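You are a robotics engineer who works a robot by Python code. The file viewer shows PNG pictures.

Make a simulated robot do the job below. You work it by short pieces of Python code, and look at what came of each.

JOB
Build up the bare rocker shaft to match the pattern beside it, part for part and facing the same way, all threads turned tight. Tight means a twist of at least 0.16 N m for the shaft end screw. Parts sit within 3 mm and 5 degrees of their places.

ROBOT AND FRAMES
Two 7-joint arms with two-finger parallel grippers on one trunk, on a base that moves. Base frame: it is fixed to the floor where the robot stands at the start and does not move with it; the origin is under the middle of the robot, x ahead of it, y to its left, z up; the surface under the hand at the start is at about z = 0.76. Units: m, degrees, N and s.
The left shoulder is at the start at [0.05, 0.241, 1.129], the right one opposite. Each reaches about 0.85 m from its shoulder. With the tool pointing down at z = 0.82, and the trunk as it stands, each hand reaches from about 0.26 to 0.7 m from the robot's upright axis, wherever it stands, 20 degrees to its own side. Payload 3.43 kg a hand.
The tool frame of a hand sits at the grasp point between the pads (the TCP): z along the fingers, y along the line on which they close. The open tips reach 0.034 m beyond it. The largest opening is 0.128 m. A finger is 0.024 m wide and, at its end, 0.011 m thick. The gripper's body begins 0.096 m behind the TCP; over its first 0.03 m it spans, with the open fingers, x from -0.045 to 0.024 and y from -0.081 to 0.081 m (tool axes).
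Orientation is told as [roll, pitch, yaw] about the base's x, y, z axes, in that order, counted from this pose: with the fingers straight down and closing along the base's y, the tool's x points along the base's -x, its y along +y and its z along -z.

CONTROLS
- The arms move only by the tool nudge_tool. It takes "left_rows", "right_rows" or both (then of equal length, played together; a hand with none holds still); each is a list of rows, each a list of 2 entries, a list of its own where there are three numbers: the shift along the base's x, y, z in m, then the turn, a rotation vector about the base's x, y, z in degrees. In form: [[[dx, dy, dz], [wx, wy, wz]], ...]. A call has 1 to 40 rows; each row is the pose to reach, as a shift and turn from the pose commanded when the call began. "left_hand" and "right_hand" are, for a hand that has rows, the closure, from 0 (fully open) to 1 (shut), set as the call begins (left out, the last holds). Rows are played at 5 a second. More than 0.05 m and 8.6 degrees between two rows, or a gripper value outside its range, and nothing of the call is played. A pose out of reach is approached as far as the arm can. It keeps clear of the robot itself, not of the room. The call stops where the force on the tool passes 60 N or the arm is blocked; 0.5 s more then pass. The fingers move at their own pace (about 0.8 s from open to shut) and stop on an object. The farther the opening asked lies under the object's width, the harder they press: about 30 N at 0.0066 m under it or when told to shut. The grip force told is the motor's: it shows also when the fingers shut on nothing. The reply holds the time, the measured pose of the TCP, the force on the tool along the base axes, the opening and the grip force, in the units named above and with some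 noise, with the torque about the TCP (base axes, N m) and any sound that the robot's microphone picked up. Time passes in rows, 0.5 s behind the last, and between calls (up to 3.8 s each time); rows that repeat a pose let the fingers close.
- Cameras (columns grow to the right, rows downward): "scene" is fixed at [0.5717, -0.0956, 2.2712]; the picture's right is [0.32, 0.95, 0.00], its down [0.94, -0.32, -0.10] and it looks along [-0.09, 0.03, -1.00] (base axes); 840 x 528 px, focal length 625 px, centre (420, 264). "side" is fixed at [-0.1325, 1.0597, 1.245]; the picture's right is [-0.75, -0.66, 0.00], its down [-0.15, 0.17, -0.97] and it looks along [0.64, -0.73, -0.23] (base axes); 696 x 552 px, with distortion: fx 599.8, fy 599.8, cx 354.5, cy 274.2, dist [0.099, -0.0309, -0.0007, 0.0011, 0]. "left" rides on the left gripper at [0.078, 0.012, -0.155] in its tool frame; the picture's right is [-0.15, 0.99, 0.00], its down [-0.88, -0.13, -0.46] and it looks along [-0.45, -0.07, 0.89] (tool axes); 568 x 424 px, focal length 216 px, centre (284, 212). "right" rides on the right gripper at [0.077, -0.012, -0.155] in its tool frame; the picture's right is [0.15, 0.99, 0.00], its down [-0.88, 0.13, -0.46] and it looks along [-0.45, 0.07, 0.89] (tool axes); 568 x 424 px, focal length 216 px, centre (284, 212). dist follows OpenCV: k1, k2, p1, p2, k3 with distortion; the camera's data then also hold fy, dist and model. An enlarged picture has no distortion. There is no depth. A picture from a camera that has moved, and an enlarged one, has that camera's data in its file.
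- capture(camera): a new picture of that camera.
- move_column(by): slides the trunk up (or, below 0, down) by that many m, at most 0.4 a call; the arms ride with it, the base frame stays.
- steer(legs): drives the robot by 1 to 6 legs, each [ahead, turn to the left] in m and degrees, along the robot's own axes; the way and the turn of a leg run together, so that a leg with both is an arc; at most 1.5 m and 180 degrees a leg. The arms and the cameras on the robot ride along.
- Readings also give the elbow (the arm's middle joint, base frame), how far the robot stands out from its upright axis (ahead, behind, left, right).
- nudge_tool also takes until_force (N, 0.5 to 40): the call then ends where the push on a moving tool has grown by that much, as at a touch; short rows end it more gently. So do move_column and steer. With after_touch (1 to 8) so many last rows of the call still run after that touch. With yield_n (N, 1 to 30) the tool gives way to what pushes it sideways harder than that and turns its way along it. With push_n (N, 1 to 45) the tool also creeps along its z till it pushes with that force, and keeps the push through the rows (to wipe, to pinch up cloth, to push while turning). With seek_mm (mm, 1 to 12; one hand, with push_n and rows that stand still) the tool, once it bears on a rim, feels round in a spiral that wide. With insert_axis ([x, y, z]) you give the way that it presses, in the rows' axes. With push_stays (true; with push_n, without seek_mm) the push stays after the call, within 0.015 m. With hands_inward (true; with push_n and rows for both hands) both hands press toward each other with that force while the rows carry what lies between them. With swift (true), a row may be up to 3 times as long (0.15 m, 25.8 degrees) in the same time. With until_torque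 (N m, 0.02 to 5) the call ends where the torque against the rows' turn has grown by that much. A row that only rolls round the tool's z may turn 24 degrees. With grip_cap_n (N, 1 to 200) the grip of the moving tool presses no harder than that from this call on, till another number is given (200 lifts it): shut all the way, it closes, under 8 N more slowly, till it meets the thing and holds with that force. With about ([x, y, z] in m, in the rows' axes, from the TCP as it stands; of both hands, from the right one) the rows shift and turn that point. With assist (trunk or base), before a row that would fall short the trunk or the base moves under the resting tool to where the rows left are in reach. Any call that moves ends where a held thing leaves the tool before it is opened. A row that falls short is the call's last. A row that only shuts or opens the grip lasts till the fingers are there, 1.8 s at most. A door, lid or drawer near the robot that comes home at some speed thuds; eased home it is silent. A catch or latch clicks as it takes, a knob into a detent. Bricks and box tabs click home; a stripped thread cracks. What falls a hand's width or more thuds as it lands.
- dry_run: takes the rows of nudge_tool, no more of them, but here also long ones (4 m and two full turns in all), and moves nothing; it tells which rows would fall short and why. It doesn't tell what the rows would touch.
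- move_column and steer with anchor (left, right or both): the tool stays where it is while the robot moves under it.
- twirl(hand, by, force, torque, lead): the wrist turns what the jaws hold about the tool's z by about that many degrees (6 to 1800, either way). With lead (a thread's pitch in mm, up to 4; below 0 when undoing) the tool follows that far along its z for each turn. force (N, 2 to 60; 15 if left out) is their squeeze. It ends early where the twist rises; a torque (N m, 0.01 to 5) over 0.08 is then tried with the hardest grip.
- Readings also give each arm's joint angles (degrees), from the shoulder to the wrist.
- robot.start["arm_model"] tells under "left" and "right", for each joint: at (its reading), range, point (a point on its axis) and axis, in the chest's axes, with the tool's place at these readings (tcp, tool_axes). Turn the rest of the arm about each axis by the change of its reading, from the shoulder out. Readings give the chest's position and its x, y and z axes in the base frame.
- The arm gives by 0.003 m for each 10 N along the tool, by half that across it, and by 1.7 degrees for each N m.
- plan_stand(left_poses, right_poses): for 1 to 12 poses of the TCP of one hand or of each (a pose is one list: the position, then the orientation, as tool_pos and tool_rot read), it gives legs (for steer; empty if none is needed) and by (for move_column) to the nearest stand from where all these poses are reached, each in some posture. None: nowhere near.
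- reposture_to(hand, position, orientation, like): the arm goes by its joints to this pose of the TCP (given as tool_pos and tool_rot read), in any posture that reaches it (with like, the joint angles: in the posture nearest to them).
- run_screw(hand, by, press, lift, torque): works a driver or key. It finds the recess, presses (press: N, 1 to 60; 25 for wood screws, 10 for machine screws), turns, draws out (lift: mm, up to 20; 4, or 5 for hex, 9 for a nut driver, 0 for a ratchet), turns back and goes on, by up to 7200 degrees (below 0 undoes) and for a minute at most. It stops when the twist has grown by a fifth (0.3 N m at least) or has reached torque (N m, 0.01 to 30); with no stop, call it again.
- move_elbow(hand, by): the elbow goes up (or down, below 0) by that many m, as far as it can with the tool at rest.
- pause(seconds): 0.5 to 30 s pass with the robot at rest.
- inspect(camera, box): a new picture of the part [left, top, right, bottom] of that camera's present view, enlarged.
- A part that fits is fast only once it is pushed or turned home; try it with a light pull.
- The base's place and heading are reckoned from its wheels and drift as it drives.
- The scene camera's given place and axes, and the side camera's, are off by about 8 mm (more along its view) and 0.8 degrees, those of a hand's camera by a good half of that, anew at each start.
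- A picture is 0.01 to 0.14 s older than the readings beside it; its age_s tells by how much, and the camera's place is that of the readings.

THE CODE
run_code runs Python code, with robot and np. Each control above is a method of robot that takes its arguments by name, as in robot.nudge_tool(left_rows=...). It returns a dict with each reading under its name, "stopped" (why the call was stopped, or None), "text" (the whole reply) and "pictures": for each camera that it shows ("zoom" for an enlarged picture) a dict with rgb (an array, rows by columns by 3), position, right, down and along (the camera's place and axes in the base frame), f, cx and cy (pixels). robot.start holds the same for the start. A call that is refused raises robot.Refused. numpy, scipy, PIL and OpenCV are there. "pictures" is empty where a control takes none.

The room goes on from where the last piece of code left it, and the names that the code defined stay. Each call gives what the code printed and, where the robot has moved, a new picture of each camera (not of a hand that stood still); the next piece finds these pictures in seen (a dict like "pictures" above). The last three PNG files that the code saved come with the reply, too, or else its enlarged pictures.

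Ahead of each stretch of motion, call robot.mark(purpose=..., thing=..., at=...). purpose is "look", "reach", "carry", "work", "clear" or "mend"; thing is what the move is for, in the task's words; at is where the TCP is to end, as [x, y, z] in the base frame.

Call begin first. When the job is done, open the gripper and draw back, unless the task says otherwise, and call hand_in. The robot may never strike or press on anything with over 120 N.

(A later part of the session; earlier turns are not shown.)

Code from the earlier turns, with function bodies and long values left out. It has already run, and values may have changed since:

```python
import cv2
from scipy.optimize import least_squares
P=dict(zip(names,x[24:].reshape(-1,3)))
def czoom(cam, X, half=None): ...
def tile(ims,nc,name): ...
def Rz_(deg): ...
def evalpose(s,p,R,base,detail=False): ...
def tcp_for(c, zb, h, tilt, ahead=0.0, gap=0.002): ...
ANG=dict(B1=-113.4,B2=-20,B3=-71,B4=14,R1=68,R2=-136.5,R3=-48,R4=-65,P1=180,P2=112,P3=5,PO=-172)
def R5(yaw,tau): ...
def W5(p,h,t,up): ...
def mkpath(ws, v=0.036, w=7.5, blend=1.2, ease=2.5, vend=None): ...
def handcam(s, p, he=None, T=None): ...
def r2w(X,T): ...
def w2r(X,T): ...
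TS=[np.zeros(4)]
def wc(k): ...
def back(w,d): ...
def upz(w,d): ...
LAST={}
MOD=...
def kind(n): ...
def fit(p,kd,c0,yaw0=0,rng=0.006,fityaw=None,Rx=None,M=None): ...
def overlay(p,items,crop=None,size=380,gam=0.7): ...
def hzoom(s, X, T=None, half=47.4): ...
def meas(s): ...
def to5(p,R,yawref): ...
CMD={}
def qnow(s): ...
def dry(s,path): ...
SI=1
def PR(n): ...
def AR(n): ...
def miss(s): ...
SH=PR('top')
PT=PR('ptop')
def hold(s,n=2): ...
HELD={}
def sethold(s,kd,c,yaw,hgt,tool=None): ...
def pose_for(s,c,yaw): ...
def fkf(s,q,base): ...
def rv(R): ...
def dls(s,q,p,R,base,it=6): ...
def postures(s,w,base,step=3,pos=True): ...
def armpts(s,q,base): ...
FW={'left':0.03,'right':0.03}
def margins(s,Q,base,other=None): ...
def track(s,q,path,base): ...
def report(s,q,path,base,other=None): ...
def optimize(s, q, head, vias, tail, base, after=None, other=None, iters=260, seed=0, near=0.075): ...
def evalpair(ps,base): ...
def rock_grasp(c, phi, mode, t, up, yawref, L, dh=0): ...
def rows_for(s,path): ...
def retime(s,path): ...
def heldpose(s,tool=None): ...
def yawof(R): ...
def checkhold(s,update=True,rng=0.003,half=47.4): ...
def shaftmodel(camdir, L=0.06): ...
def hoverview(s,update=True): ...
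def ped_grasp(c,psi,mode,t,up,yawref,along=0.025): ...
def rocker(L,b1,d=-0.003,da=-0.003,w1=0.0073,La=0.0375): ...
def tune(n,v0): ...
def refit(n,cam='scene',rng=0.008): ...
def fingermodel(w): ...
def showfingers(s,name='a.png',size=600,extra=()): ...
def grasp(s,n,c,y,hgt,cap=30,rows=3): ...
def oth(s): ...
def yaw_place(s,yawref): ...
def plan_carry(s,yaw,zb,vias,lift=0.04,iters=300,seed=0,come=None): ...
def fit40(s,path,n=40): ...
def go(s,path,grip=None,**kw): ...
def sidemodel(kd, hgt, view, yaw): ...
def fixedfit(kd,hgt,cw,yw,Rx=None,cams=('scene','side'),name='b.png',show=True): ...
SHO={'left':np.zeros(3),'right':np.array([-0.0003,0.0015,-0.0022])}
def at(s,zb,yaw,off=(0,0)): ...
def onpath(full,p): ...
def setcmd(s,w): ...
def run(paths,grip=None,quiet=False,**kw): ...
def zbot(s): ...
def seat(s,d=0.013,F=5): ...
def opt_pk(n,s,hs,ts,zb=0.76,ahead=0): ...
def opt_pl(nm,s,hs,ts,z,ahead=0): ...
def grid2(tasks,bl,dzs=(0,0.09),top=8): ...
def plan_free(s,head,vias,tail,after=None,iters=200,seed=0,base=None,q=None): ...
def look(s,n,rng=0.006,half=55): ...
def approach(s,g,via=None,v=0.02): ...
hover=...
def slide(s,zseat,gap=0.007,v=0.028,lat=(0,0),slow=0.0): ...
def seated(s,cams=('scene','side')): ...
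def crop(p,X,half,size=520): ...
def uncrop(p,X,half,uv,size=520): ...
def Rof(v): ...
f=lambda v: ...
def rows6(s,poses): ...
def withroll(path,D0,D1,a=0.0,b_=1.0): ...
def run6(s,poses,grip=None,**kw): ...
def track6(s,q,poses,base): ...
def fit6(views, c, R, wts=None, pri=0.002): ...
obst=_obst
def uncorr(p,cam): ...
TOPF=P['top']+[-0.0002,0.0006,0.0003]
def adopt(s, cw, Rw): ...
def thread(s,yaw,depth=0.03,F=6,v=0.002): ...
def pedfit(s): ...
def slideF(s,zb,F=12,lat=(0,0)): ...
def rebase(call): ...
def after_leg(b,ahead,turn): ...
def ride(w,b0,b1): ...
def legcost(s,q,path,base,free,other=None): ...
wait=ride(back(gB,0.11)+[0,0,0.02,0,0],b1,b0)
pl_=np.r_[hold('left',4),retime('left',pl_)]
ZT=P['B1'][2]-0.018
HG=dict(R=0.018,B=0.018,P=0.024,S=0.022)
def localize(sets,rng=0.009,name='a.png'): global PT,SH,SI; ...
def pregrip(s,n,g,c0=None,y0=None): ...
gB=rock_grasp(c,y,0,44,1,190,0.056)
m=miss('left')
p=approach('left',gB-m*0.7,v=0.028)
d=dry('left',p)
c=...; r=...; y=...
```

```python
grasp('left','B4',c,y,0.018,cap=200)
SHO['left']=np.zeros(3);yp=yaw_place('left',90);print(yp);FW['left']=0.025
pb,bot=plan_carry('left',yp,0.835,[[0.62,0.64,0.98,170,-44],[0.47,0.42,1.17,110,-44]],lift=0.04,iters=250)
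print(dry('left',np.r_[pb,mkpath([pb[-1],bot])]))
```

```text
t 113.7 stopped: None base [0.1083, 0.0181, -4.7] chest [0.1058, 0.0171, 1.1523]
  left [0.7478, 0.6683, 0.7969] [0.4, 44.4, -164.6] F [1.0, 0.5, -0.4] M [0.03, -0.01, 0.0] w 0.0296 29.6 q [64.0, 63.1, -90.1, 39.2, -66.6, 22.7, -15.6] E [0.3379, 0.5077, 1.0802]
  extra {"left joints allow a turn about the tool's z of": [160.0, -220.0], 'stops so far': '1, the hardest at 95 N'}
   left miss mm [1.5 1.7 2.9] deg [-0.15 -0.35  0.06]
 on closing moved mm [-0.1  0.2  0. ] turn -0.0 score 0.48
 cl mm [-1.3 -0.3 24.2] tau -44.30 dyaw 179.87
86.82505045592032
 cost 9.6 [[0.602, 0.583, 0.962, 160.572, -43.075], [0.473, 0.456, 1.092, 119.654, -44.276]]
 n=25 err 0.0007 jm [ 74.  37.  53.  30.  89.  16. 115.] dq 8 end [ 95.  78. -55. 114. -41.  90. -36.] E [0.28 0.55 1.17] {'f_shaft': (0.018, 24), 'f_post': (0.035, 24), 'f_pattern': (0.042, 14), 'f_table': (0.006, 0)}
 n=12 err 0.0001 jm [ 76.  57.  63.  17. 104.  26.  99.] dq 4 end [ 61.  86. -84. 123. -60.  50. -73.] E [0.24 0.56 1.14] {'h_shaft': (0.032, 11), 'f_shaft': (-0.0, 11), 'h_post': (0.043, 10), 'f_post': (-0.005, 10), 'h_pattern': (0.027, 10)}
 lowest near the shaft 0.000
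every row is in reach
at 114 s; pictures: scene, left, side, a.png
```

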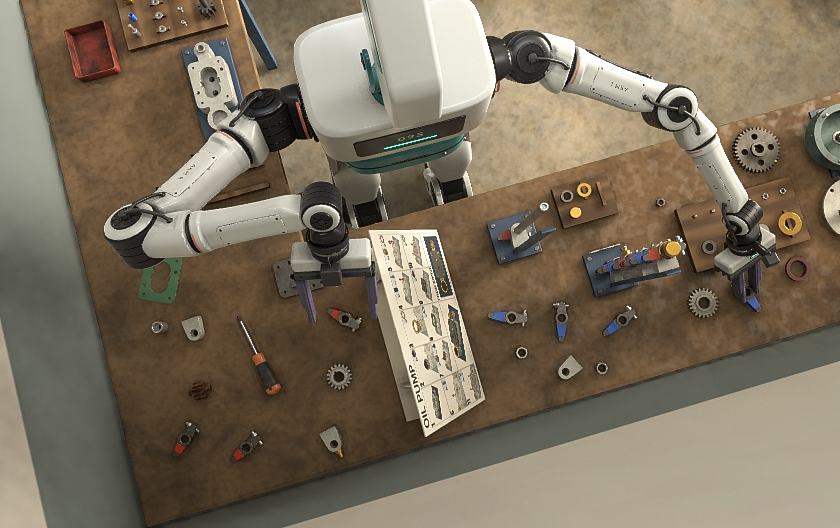

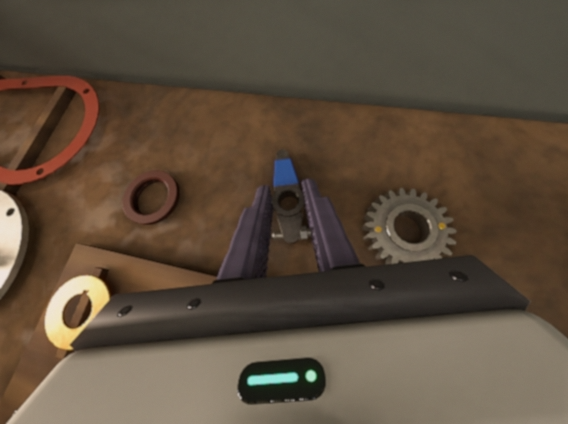

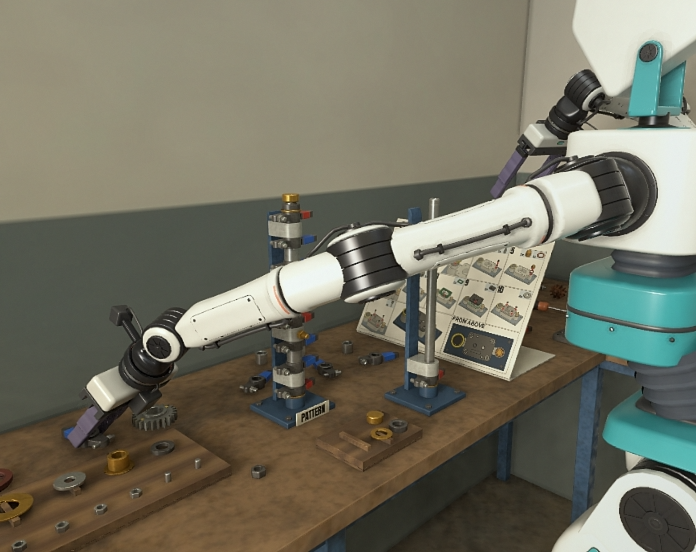

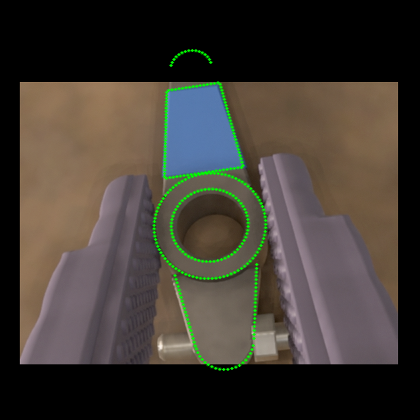

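```python
def partpts(kd,h):
    L={'R':[(0.047,0),(-0.038,0),(-0.03,0.019),(-0.03,-0.019),(0,0.015),(0,-0.015)],'B':[(0.056,0),(-0.038,0),(-0.03,0.019),(-0.03,-0.019),(0,0.015),(0,-0.015)],'P':[(0.035,0.02),(0.035,-0.02),(-0.034,0),(0,0.017),(0,-0.017)]}.get(kd,[(0.017,0),(-0.017,0),(0,0.017),(0,-0.017)])
    return np.array([[x,y,z] for x,y in L for z in(0,-h)])
def partclear(s,path):
    H=HELD[s];Xl=H['cl']+partpts(H['kind'],H['h'])@H['Rl'].T;X=np.array([w[:3]+Xl@R5(*w[3:]).T for w in path])
    out={k:(round(float(v.min()),3),int(v.min(1).argmin())) for k,v in obst(X).items() if v.min()<0.06 and k!='table'};print(' part clearance',out);return out
def carry(s,pb,thing,zb,yaw,**kw):
    pc=partclear(s,pb);d=dry(s,np.r_[pb,mkpath([pb[-1],at(s,zb,yaw)])]);print(d)
    if not d.startswith('every') or any(v[0]<(0.008 if k in('shaft','post') else 0.025) for k,v in pc.items()): print('NOT MOVED');return None
    robot.mark(purpose='carry',thing=thing,at=at(s,zb,yaw)[:3].round(4).tolist())
    m=miss(s);m[3:]=0;pb=pb-m*0.5*np.linspace(0,1,len(pb))[:,None]
    return go(s,np.r_[pb,pb[-1:],pb[-1:]],**kw)
r=carry('left',pb,'blue rocker',0.835,yp)
if r: o1,o2=hover('left')
```

```text
part clearance {'shaft': (0.013, 24), 'post': (0.037, 24), 'pattern': (0.014, 12)}
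every row is in reach
NOT MOVED
at 114 s; pictures: scene, side
```

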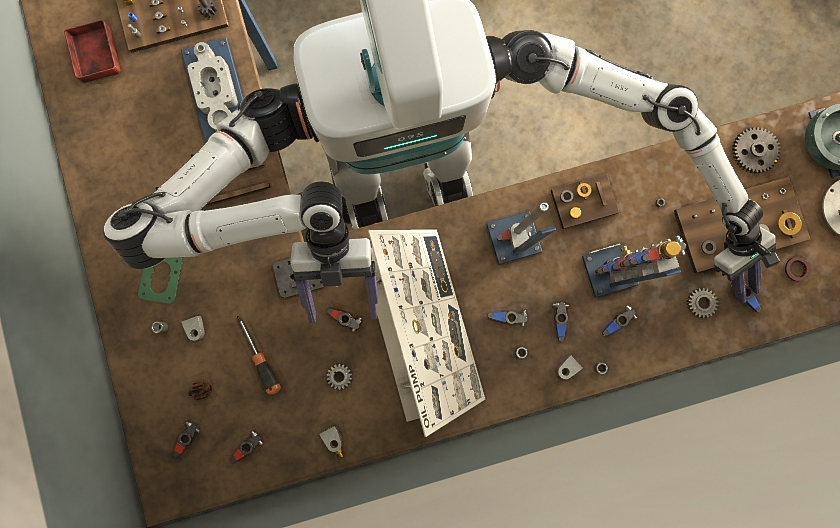

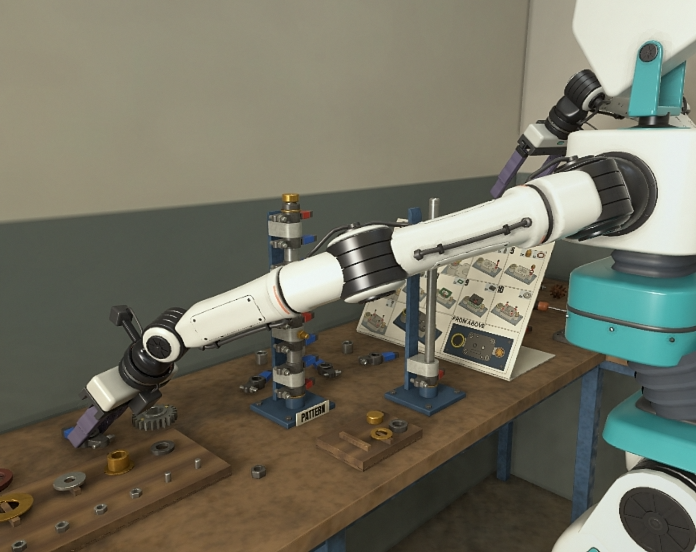

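```python
_lc2=legcost;CARRY=[None]
def legcost(s,q,path,base,free,other=None):
    c,Q,E,D=_lc2(s,q,path,base,free,other)
    if CARRY[0]==s and free.any():
        H=HELD[s];Xl=H['cl']+partpts(H['kind'],H['h'])@H['Rl'].T;X=np.array([w[:3]+Xl@R5(*w[3:]).T for w in path[free]])
        for k,v in obst(X).items(): c+=((np.maximum((0.03 if k in('shaft','post') else 0.055)-v.min(1),0)/0.02)**2).sum()*0.7
    return c,Q,E,D
_pc=plan_carry
def plan_carry(s,*a,**k):
    CARRY[0]=s
    try: return _pc(s,*a,**k)
    finally: CARRY[0]=None
pb,bot=plan_carry('left',yp,0.835,[[0.58,0.62,0.98,165,-44],[0.45,0.45,1.12,115,-44]],lift=0.04,iters=200)
r=carry('left',pb,'blue rocker',0.835,yp)
if r: o1,o2=hover('left')
```

```text
cost 10.0 [[0.499, 0.559, 1.025, 157.762, -39.445], [0.441, 0.461, 1.109, 133.919, -40.067]]
 n=26 err 0.0005 jm [ 74.  28.  51.  30.  84.  17. 130.] dq 9 end [ 94.  78. -54. 114. -41.  90. -36.] E [0.28 0.54 1.17] {'f_shaft': (0.018, 25), 'f_post': (0.035, 25), 'f_table': (0.006, 0)}
 n=12 err 0.0001 jm [ 77.  57.  64.  17. 104.  25.  99.] dq 4 end [ 60.  86. -83. 123. -60.  50. -73.] E [0.24 0.56 1.13] {'h_shaft': (0.032, 11), 'f_shaft': (-0.0, 11), 'h_post': (0.043, 10), 'f_post': (-0.005, 10), 'h_pattern': (0.027, 10)}
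 lowest near the shaft 0.000
 part clearance {'shaft': (0.013, 25), 'post': (0.037, 25), 'pattern': (0.054, 14)}
every row is in reach
t 119.4 stopped: None base [0.1083, 0.0181, -4.7] chest [0.1056, 0.0159, 1.1546]
  left [0.4524, 0.2121, 1.1794] [0.2, 44.7, 86.7] F [0.5, 0.1, -2.6] M [0.08, -0.01, -0.01] w 0.0296 30.1 q [91.2, 76.9, -52.0, 113.4, -41.1, 90.8, -36.0] E [0.2849, 0.5441, 1.169]
  extra {"left joints allow a turn about the tool's z of": [140.0, -210.0], 'stops so far': '1, the hardest at 95 N'}
   left miss mm [5.5 0.8 3.4] deg [-0.47  0.2  -0.19]
 in hand: shift mm [-0.4  0.1 -0. ] turn 0.4 score 0.32 lean deg [-0.04  0.48]
 fixed cams: shift mm [-0.9  0.9 -0. ] yaw -93.7 score 0.34  part - shaft top mm [ 3.3  0.9 32. ]
 arm offset by fixed cams mm [ 0.9 -0.9  0. ]  in-hand yaw (world) -92.6
 arm offset by hand cam mm [-3.4 -4.9  0. ] score 0.19
at 119 s; pictures: scene, left, side, a.png
```

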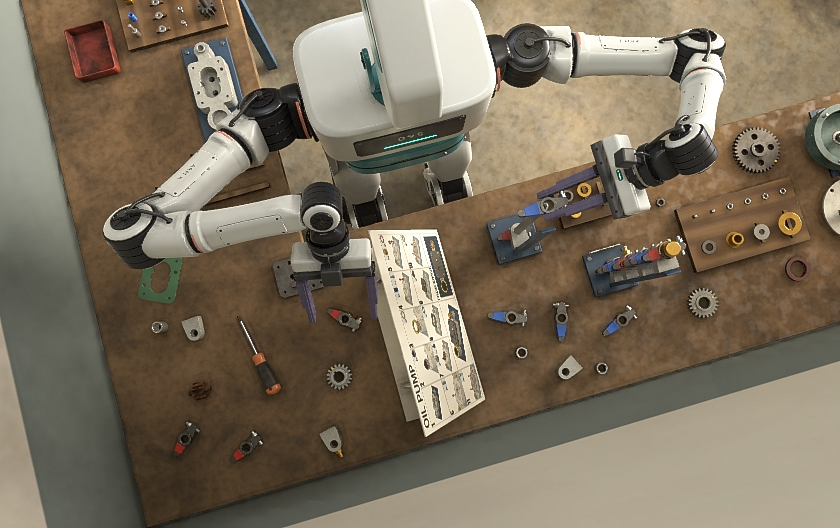

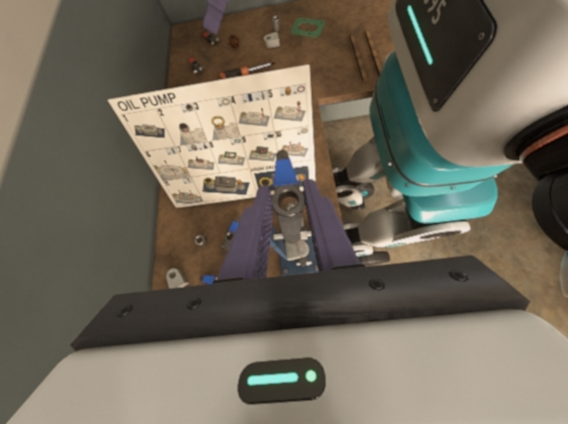

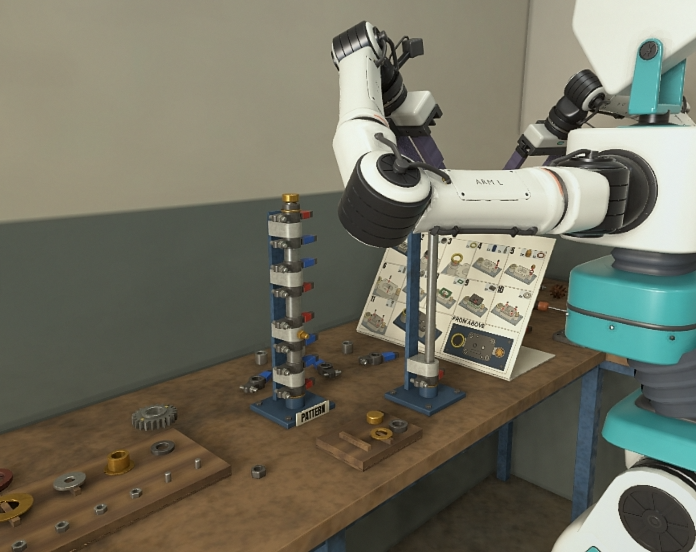

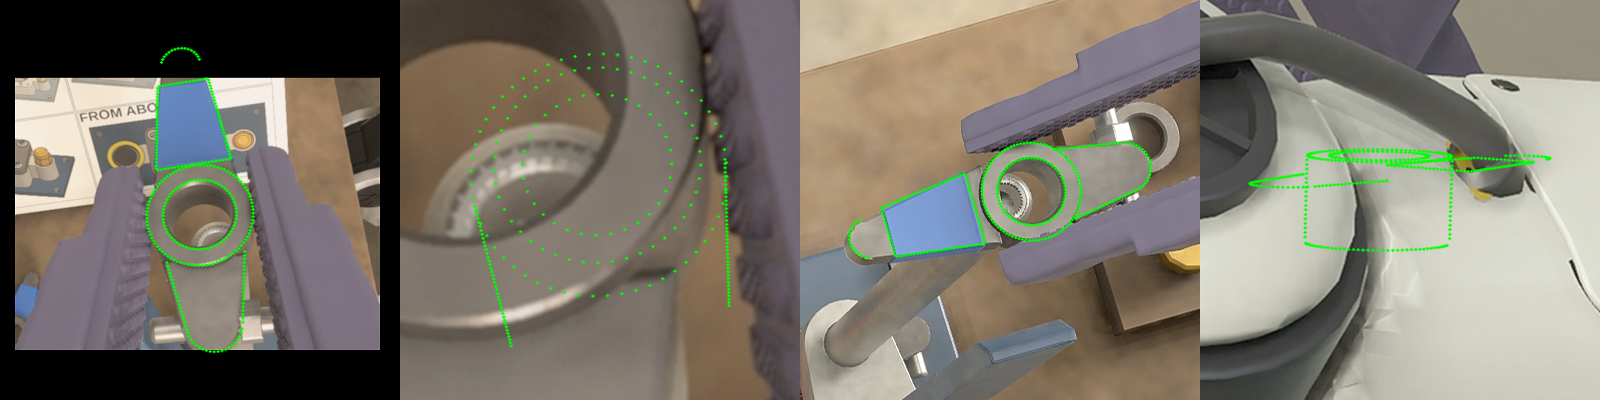

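```python
def through(s,p,c,Rx=None,rb=0.009):
    # shaft-top outline points that show through the held part's bore
    M=MOD['top'];X=M[:,:3]+c;cf,Rf=heldpose(s);ok=np.ones(len(M),bool)
    for z in(cf[2],cf[2]-HELD[s]['h']):
        Y=p['position']+(X-p['position'])*((z-p['position'][2])/(X[:,2]-p['position'][2]))[:,None];ok&=np.linalg.norm(Y[:,:2]-cf[:2],axis=1)<rb-0.0005
    return M[ok]
def topview(s):
    cf,yf,Rx,p=checkhold(s,True,half=55);H=HELD[s];T=TS[SI]
    q=czoom('scene',r2w(cf,T));cw,yw,sc=fit(q,H['kind'],r2w(cf,T),yf+np.degrees(T[3]),0.006)
    o1=cf-SH-(cw-TOPF)@Rz_(np.degrees(T[3]));o1[2]=0;print(' scene: part - shaft',((cw-TOPF)*1000).round(1),'yaw %.1f (hand %.1f) score %.2f'%(yw,yf+np.degrees(T[3]),sc),'offset',(o1*1000).round(1))
    p2=handcam(s,hzoom(s,SH));M=through(s,p2,SH+o1);c2,_,sc=fit(p2,'top',SH+o1,0,0.002,M=M);o2=c2-SH;print(' hand: offset',(o2*1000).round(1),'score %.2f'%sc,len(M))
    tile([overlay(p,[(H['kind'],cf,yf,Rx)],size=360),overlay(p2,[(M,c2,0),('top',SH+o1,0)],size=360),overlay(q,[(H['kind'],cw,yw),('top',TOPF,0)],size=360)],3,'a.png')
    return o1,o2,yw-yf-np.degrees(T[3])
o1,o2,dy=topview('left')
```

```text
in hand: shift mm [-0. -0.  0.] turn 0.0 score 0.32 lean deg [-0.04  0.48]
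 scene: part - shaft [ 3.5  0.3 31.8] yaw -93.8 (hand -92.6) score 0.60 offset [ 0.7 -0.3  0. ]
 hand: offset [ 1.  -0.5  0. ] score 0.59 36
at 119 s; pictures: a.png
```

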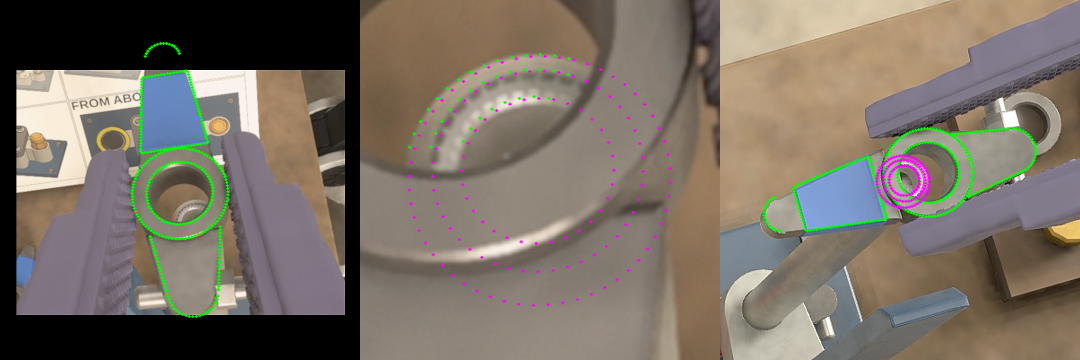

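```python
def putdown(s,yaw,zseat,depth=None,v=0.017):
    r=thread(s,yaw,depth=depth or HELD[s]['h']+0.008)
    if r['stopped'] or np.linalg.norm(LAST[s+'_contact_force'])>6: print('CHECK');return r
    z=zseat+SHO[s][2]
    r=slide(s,z,gap=0.006,v=v)
    if r['stopped'] or np.linalg.norm(LAST[s+'_contact_force'])>10: print('CHECK');return r
    return seat(s,0.012)
SHO['left']=(o1+o2)/2;yp=yaw_place('left',90)-dy*0.6
r=putdown('left',yp,0.8352)
seated('left')
```

```text
t 122.5 stopped: stopped in row 13 (left hand): the force on the tool changed by as much as was asked; the commanded pose now lies on the row's line, as far along as the tool got base [0.1083, 0.0181, -4.7] chest [0.1061, 0.0158, 1.1546]
  left [0.4477, 0.2121, 1.155] [-0.3, 44.1, 87.0] F [2.8, -1.0, -3.2] M [0.03, -0.07, 0.04] w 0.0296 30.2 q [87.9, 80.4, -52.6, 117.7, -42.2, 87.3, -38.3] E [0.268, 0.5462, 1.1611]
  extra {"left joints allow a turn about the tool's z of": [150.0, -210.0], 'stops so far': '1, the hardest at 95 N'}
   left miss mm [-1.6 -0.3 14. ] deg [ 0.28 -0.18  0.09]
 bottom - shaft top mm [ -1.4  -0.1 -12.1] yaw -92.2
CHECK
 in hand: shift mm [ 0.4 -0.   0. ] turn -0.6 score 0.29 lean deg [-0.43 -0.26]
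 fixed cams: shift mm [ -0.7   3.5 -10. ] yaw -92.2 score 0.33  part - shaft top mm [-1.9  3.3 -4. ]
 top z (world) 1.1242
at 123 s; pictures: scene, left, side, a.png
```

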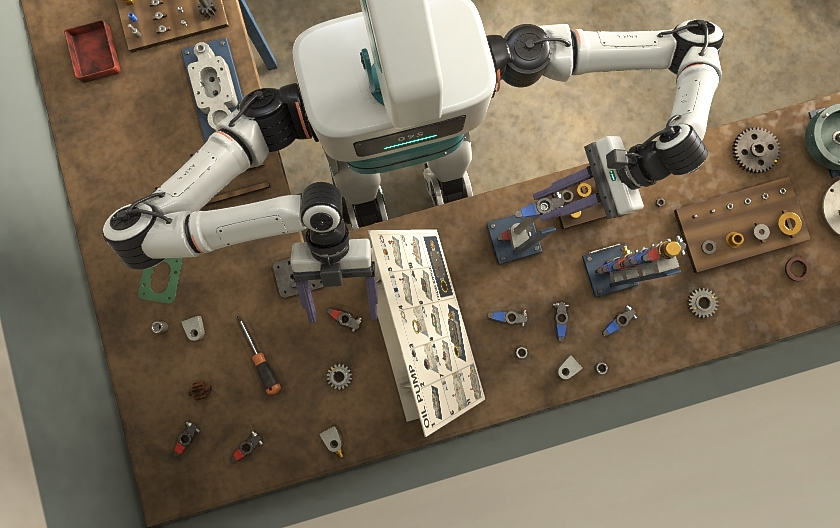

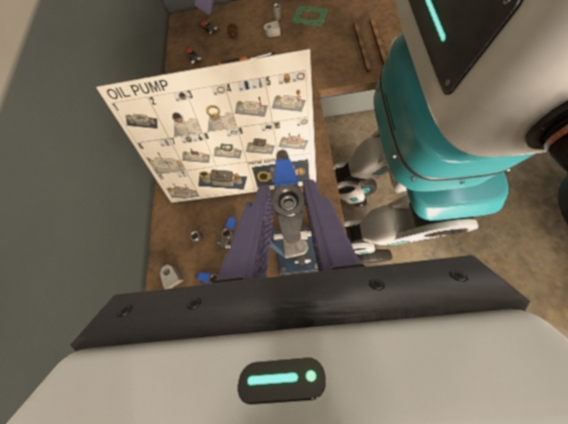

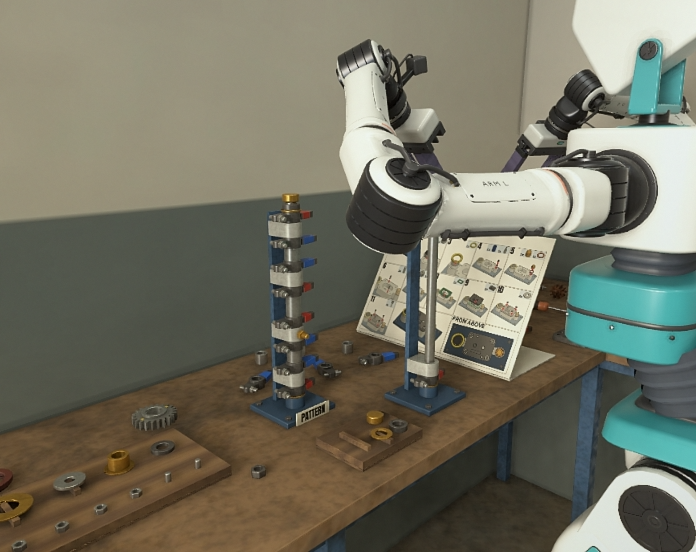

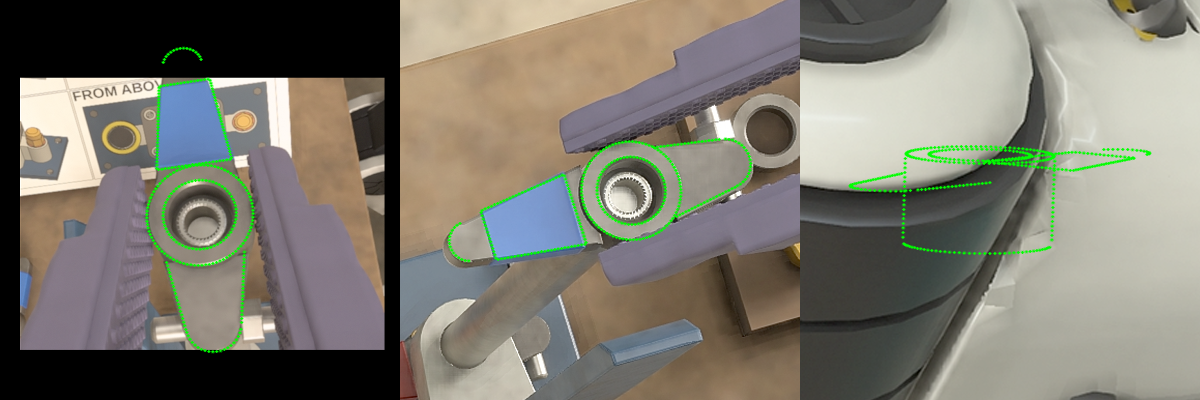

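```python
def goon(s,zseat,lat=(0,0),v=0.017,d=0.018):
    w=CMD[s]['w'];w1=w+np.r_[lat,0,0,0]
    r=run({s:np.array([upz(w1,-z) for z in np.r_[0.0005,0.002,np.arange(0.005,d+0.001,0.004)]])},until_force=7)
    if r['stopped'] or np.linalg.norm(LAST[s+'_contact_force'])>7: print('CHECK');return r
    r=slide(s,zseat+SHO[s][2],gap=0.006,v=v)
    if r['stopped'] or np.linalg.norm(LAST[s+'_contact_force'])>10: print('CHECK');return r
    return seat(s,0.012)
r=goon('left',0.8352,(0.0012,-0.0002))
seated('left')
```

```text
t 124.1 stopped: None base [0.1083, 0.0181, -4.7] chest [0.1056, 0.0158, 1.1546]
  left [0.4488, 0.212, 1.137] [-0.1, 44.3, 87.0] F [0.1, -1.2, -2.2] M [-0.01, -0.01, 0.03] w 0.0296 30.2 q [85.4, 82.2, -53.7, 119.1, -42.8, 85.1, -40.9] E [0.2592, 0.5494, 1.1631]
  extra {"left joints allow a turn about the tool's z of": [130.0, -210.0], 'stops so far': '1, the hardest at 95 N'}
   left miss mm [-2.2  0.2  0.6] deg [ 0.06 -0.06  0.03]
t 128.4 stopped: None base [0.1083, 0.0181, -4.7] chest [0.1056, 0.0159, 1.1546]
  left [0.4484, 0.2129, 0.876] [0.0, 44.3, 87.1] F [-1.5, -0.3, -1.5] M [0.05, 0.05, -0.02] w 0.0296 30.5 q [53.9, 86.6, -75.3, 122.8, -59.9, 50.7, -72.0] E [0.2343, 0.5548, 1.1376]
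  extra {"left joints allow a turn about the tool's z of": [100.0, -240.0], 'stops so far': '1, the hardest at 95 N'}
   left miss mm [-2.4  1.1 -0.5] deg [0.17 0.06 0.05]
 bottom at 0.8401
t 130.1 stopped: stopped in row 6 (left hand): the force on the tool changed by as much as was asked; the commanded pose now lies on the row's line, as far along as the tool got base [0.1083, 0.0181, -4.7] chest [0.1056, 0.0158, 1.1546]
  left [0.4481, 0.2122, 0.8704] [-0.1, 44.3, 87.1] F [-1.8, -0.1, 0.2] M [-0.01, 0.03, -0.01] w 0.0296 30.2 q [53.2, 86.3, -75.6, 122.5, -60.2, 50.0, -72.6] E [0.235, 0.5563, 1.1343]
  extra {"left joints allow a turn about the tool's z of": [100.0, -240.0], 'stops so far': '1, the hardest at 95 N'}
   left miss mm [-2.   0.7  5.6] deg [0.07 0.01 0.11]
 bottom at 0.8342 yaw -92.2
 in hand: shift mm [ 0.1 -0.1  0. ] turn 0.8 score 0.27 lean deg [-0.23 -0.06]
 fixed cams: shift mm [0.7 0.1 1. ] yaw -93.1 score 0.32  part - shaft top mm [  -0.     0.6 -276.4]
 top z (world) 0.8518
at 130 s; pictures: scene, left, side, a.png
```

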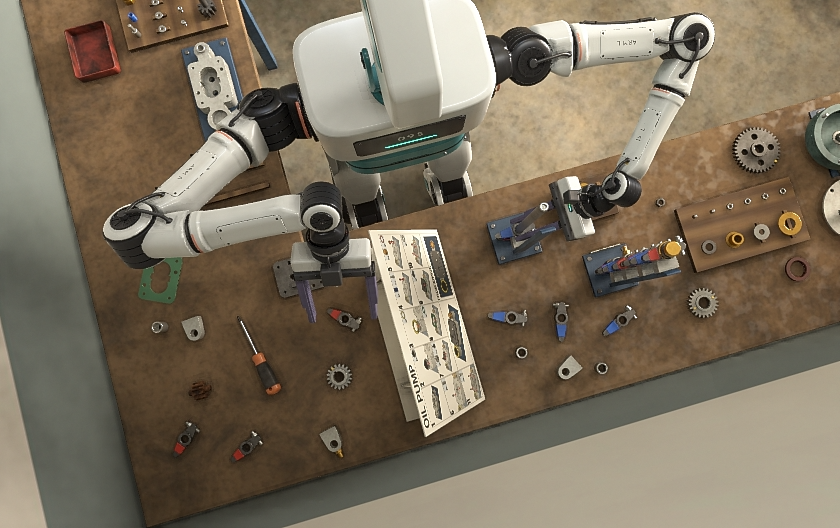

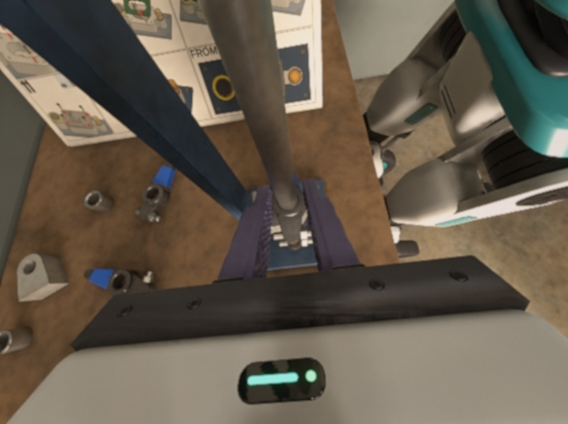

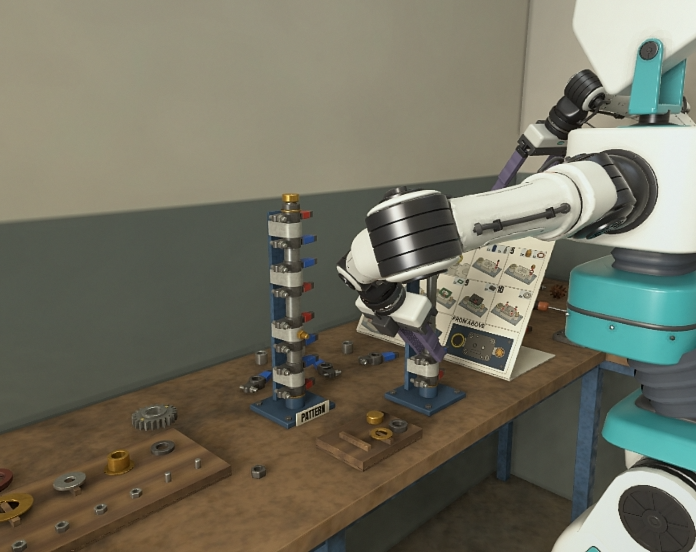

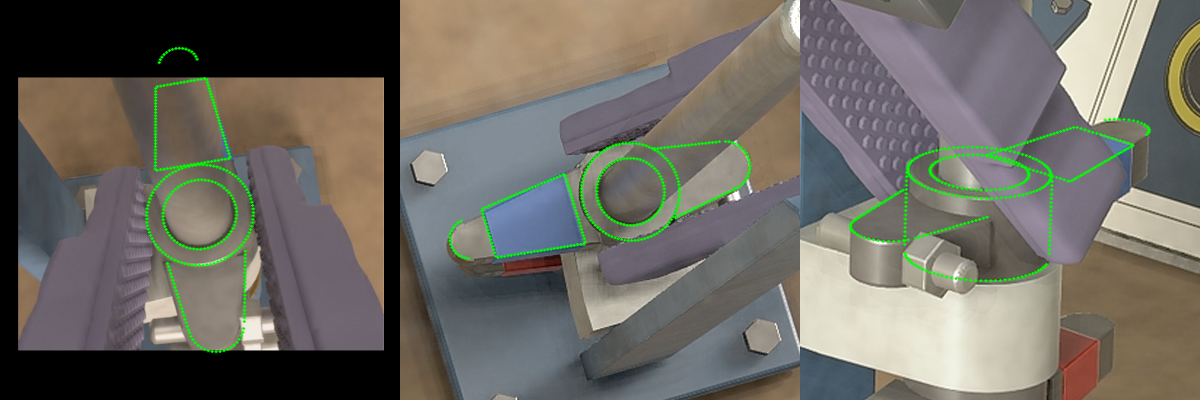

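```python
wl=CMD['left']['w']-[0.001,0,0,0,0];FW['left']=0.028;park=np.r_[0.41,0.46,1.27,87,-15]
pl_=plan_free('left',[wl,back(wl,0.075)],[[0.43,0.35,1.07,87,-33]],[park],iters=60)
print(((pl_[:5]-wl)[:,:3]*1000).round(1))
pl_=np.r_[np.repeat(wl[None],3,0),pl_];d=dry('left',pl_);print(d)
if d.startswith('every'):
    robot.mark(purpose='clear',thing='blue rocker',at=park[:3].tolist())
    r=go('left',pl_,0.038)
    cw,yw,ims=fixedfit('B',0.018,np.r_[TOPF[:2],0.8518],-93,name='a.png')
```

```text
cost 6.7 [[0.361, 0.398, 1.057, 91.569, -33.119]]
 n=17 err 0.0004 jm [ 84.  13.  72.  21. 105.   0.  80.] dq 16 end [ 18. 134.  -2.  79. -33. 115. -92.] E [0.15 0.48 1.37] {'h_shaft': (0.036, 0), 'f_shaft': (0.002, 0), 'f_post': (-0.009, 0), 'h_pattern': (0.026, 0)}
[[ -0.    5.    5.1]
 [ -0.4  19.7  20.1]
 [ -3.2  42.6  43.5]
 [-11.   66.1  67.2]
 [-23.3  88.9  90.1]]
every row is in reach
t 134.9 stopped: None base [0.1083, 0.0181, -4.7] chest [0.1061, 0.0148, 1.1554]
  left [0.4071, 0.4589, 1.2699] [-0.4, 14.8, 87.0] F [-0.3, -0.6, -0.3] M [0.01, -0.05, 0.05] w 0.0385 0.0 q [18.9, 133.6, -2.1, 79.5, -33.6, 115.3, -91.3] E [0.1441, 0.4814, 1.3651]
  extra {"left joints allow a turn about the tool's z of": [80.0, -270.0], 'stops so far': '1, the hardest at 95 N'}
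   left miss mm [-3.1 -0.8  0.6] deg [ 0.23 -0.29  0.15]
 fixed cams: shift mm [ 0.1 -0.  -0.1] yaw -93.1 score 0.37  part - shaft top mm [  -0.1    0.6 -276.5]
at 135 s; pictures: scene, left, side, a.png
```

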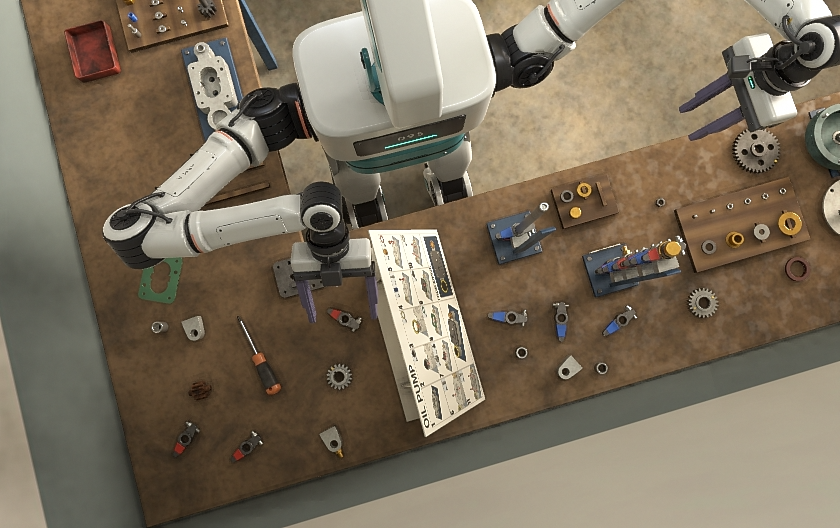

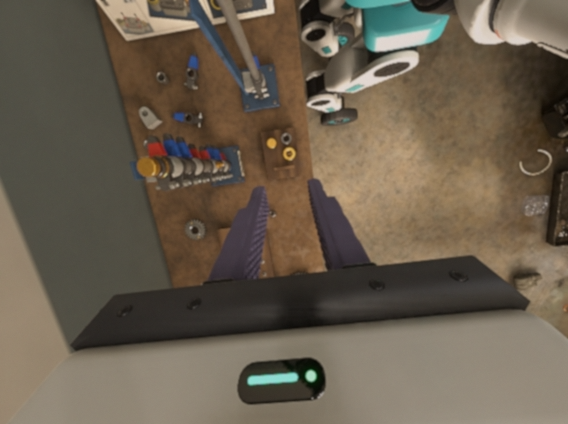

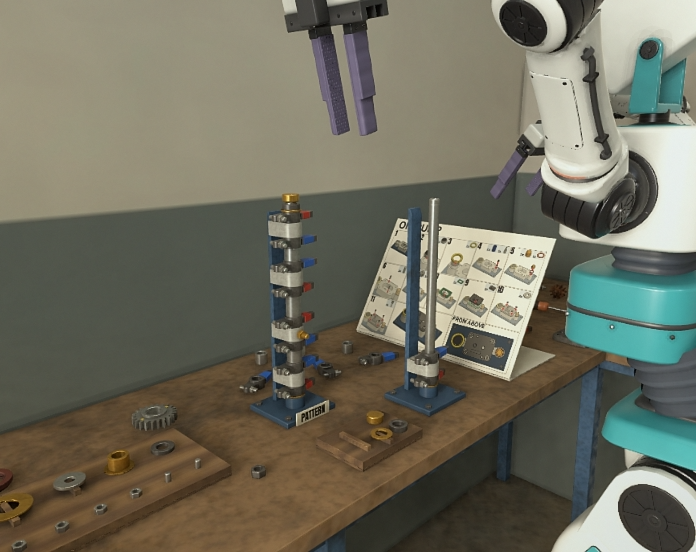

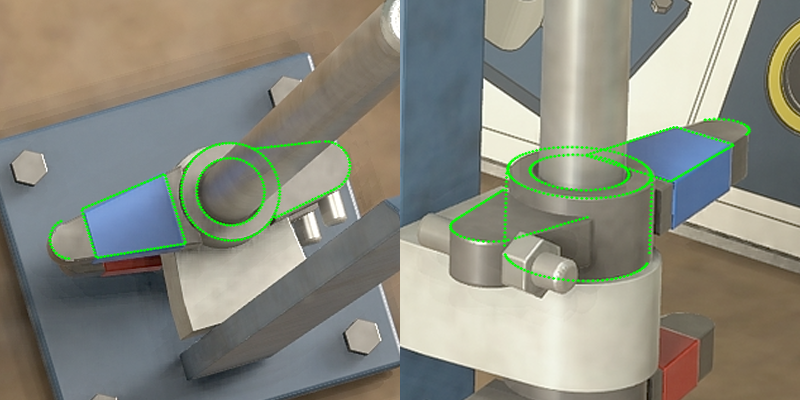

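```python
bR=(0.106,0.015,25,1.225)
def W(n,h,t,up,ahead=0): return W5(tcp_for(PR(n),0.76,h,t,ahead),h,t,up)
def WP(z,h,t,up,ahead=0): return W5(tcp_for(SH,z,h,t,ahead),h,t,up)
def summ(nm,s,w,b):
    e=evalpose(s,w[:3],R5(w[3],w[4]),b)
    if e is None: print(nm,'none');return
    out=[]
    for lab,ok in(('out+',(e['Q'][:,2]<20)&(e['Q'][:,5]>0)),('out-',(e['Q'][:,2]<20)&(e['Q'][:,5]<0)),('in+',(e['Q'][:,2]>=20)&(e['Q'][:,5]>0))):
        sc=np.where(ok&(e['Q'][:,1]<105),np.minimum(np.minimum(e['jm']/10,e['da']/0.03),e['ds']/0.02+0.5),-9);i=sc.argmax()
        if sc[i]>0.3: out.append('%s %.1f n%d %s'%(lab,sc[i],(sc>0.6).sum(),e['Q'][i].round(0).astype(int).tolist()))
    k=min(e['Dh'],key=e['Dh'].get);print(nm,'%s %.3f'%(k,e['dh']),' | '.join(out))
for t,up in((35,0),(42,1)): summ('R2 HS t%d'%t,'right',W('R2',43,t,up),bR)
summ('R2 HS-10','right',W('R2',33,35,0),bR)
for t,up in((30,0),(30,1)):
    summ('R3 t%d %d'%(t,up),'right',W('R3',-51,t,up),bR)
    for z in(1.14,0.97): summ(' place %.2f'%z,'right',WP(z,-92.7,t,up),bR)
for t,up in((35,0),(42,1)):
    for z in(1.14,0.917): summ('HS87 t%d %.2f'%(t,z),'right',WP(z,87.3,t,up),bR)
for t,up in((44,0),(48,1)):
    summ('PO t%d'%t,'right',W('PO',8,t,up,0.007),bR)
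    for z in(1.14,0.893): summ(' place %.2f'%z,'right',WP(z,177.3,t,up,0.007),bR)
```

```text
R2 HS t35 board 0.071 out+ 2.0 n4 [47, 103, -117, 124, 128, 16, -63] | out- 2.0 n4 [47, 103, -117, 124, -52, -16, 117] | in+ 2.0 n18 [-32, -2, 51, 124, -126, 82, 120]
R2 HS t42 table 0.085 out+ 2.4 n6 [44, 101, -121, 120, 99, 26, 144] | out- 2.4 n6 [44, 101, -121, 120, -81, -26, -36] | in+ 2.4 n13 [-41, 2, 48, 120, -113, 69, -63]
R2 HS-10 board 0.057 out+ 1.7 n5 [52, 102, -124, 127, 142, 25, -69] | out- 1.7 n5 [52, 102, -124, 127, -38, -25, 111] | in+ 1.7 n14 [-34, -5, 49, 127, -131, 76, 129]
R3 t30 0 table 0.108 out+ 2.1 n9 [-45, 72, 18, 53, -107, 36, -136] | out- 2.1 n9 [-45, 72, 18, 53, 73, -36, 44] | in+ 3.0 n33 [-36, 64, 28, 53, -120, 44, -142]
 place 1.14 shaft 0.138 
 place 0.97 post 0.014 out+ 0.8 n3 [102, -15, -110, 62, -63, 105, 10] | out- 0.5 n0 [97, -14, -102, 62, 109, -110, -167]
R3 t30 1 table 0.105 out+ 2.1 n9 [-45, 72, 18, 53, -107, 36, 44] | out- 2.1 n9 [-45, 72, 18, 53, 73, -36, -136] | in+ 3.5 n33 [-31, 60, 32, 53, -127, 48, 35]
 place 1.14 pattern 0.124 
 place 0.97 post 0.030 out+ 0.5 n0 [97, -14, -102, 62, -71, 110, -167] | out- 0.8 n3 [102, -15, -110, 62, 117, -105, 10]
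HS87 t35 1.14 self 0.129 out+ 2.2 n18 [92, 30, -62, 121, -91, 84, -150] | out- 2.3 n21 [88, 28, -57, 121, 87, -88, 30]
HS87 t35 0.92 shaft 0.017 out+ 1.7 n15 [71, 36, -87, 127, -125, 61, -148] | out- 1.7 n15 [71, 36, -87, 127, 55, -61, 32]
HS87 t42 1.14 self 0.114 out+ 1.7 n23 [73, 25, -44, 127, -103, 94, 28] | out- 1.7 n19 [73, 25, -44, 127, 77, -94, -152]
HS87 t42 0.92 shaft 0.022 out+ 1.4 n12 [68, 41, -88, 130, -132, 54, 33] | out- 1.4 n13 [68, 41, -88, 130, 48, -54, -147]
PO t44 table 0.065 out+ 2.7 n8 [-24, 73, -8, 84, -137, 16, -139] | out- 5.0 n15 [-7, 83, -36, 84, 15, -11, 81] | in+ 2.2 n17 [-1, 22, 43, 84, -142, 58, 150]
 place 1.14 pattern 0.121 out+ 2.0 n15 [122, 7, -124, 65, -7, 95, 71] | out- 1.4 n8 [107, 12, -96, 65, 150, -100, -93]
 place 0.89 post 0.004 out+ 2.3 n16 [81, 11, -100, 65, -49, 85, 74] | out- 2.3 n12 [81, 11, -100, 65, 131, -85, -106]
PO t48 table 0.068 out+ 3.5 n12 [-21, 45, 20, 84, -129, 31, -2] | out- 4.6 n11 [-15, 81, -29, 84, -14, -11, -72] | in+ 3.5 n20 [-20, 42, 22, 84, -129, 34, -6]
 place 1.14 pattern 0.102 out+ 1.8 n14 [120, 6, -125, 63, -4, 97, -110] | out- 1.2 n6 [103, 12, -92, 63, 149, -103, 88]
 place 0.89 post 0.002 out+ 2.6 n16 [80, 10, -100, 60, -46, 88, -109] | out- 2.6 n13 [80, 10, -100, 60, 134, -88, 71]
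at 135 s; pictures: none, as the robot has not moved
```

```python
robot.mark(purpose='reach',thing='short spacer',at=tcp_for(PR('S1'),0.76,5,38).round(4).tolist())
r=rebase(lambda:robot.move_column(by=0.068))
r=rebase(lambda:robot.steer(legs=[[0,29.5]]))
localize({'right':['B1','S1','B2','P2','S2','B3'],'left':['col','scr','W1']},rng=0.012)
```

```text
t 136.3 stopped: None base [0.1083, 0.0181, -4.7] chest [0.1059, 0.0149, 1.2229]
  left [0.407, 0.4599, 1.3373] [-0.4, 14.9, 87.1] F [-1.0, -0.2, 0.1] M [0.0, 0.02, -0.02] w 0.0385 0.1 q [18.9, 134.1, -2.8, 79.5, -33.1, 115.0, -91.8] E [0.1448, 0.4794, 1.4324]
  right [0.496, -0.214, 1.1942] [0.3, -37.8, -15.9] F [0.6, -1.0, -0.2] M [-0.02, -0.03, 0.0] w 0.1019 0.1 q [123.0, 50.0, -86.7, 133.9, -92.7, 98.5, -87.5] E [0.2981, -0.4662, 1.3409]
  extra {'stops so far': '1, the hardest at 95 N'}
t 138.3 stopped: None base [0.1064, 0.0166, 24.8] chest [0.1059, 0.0147, 1.2229]
  left [0.1498, 0.549, 1.3378] [-0.3, 14.9, 116.5] F [-0.2, -0.4, -0.2] M [0.02, 0.03, 0.0] w 0.0385 0.0 q [18.9, 134.1, -2.7, 79.5, -33.1, 115.0, -91.7] E [-0.0893, 0.439, 1.432]
  right [0.559, 0.0077, 1.1929] [0.3, -37.7, 13.6] F [-1.1, -0.4, -0.7] M [0.04, -0.01, 0.04] w 0.1019 0.0 q [123.0, 50.1, -86.6, 133.9, -92.8, 98.5, -87.5] E [0.5081, -0.3074, 1.338]
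  extra {'stops so far': '1, the hardest at 95 N'}
  r B1 [-0.6  3.5] yaw +0.2 0.66;  r S1 [-0.8  4.2] yaw +0.0 0.79;  r B2 [-1.1  4.2] yaw -0.1 0.57;  r P2 [-1.2  4.7] yaw +0.2 0.95;  r S2 [-2.8  4.7] yaw +0.0 0.87;  r B3 [-2.1  4.5] yaw +0.8 0.61;  l col [-4.2  1.9] yaw +0.0 0.73;  l scr [-4.3  2.1] yaw +0.0 0.77;  l W1 [-4.9  2.3] yaw +0.0 0.87;
 T [ 0.7 -4. ] -0.24 deg resid [[0.5, -0.2], [0.3, -0.1], [1.0, 0.2], [0.6, -0.3], [-0.3, -0.5], [1.1, 0.1], [-1.2, 0.2], [-1.2, 0.0], [-1.5, 0.6]]
at 138 s; pictures: scene, right, left, side, a.png
```

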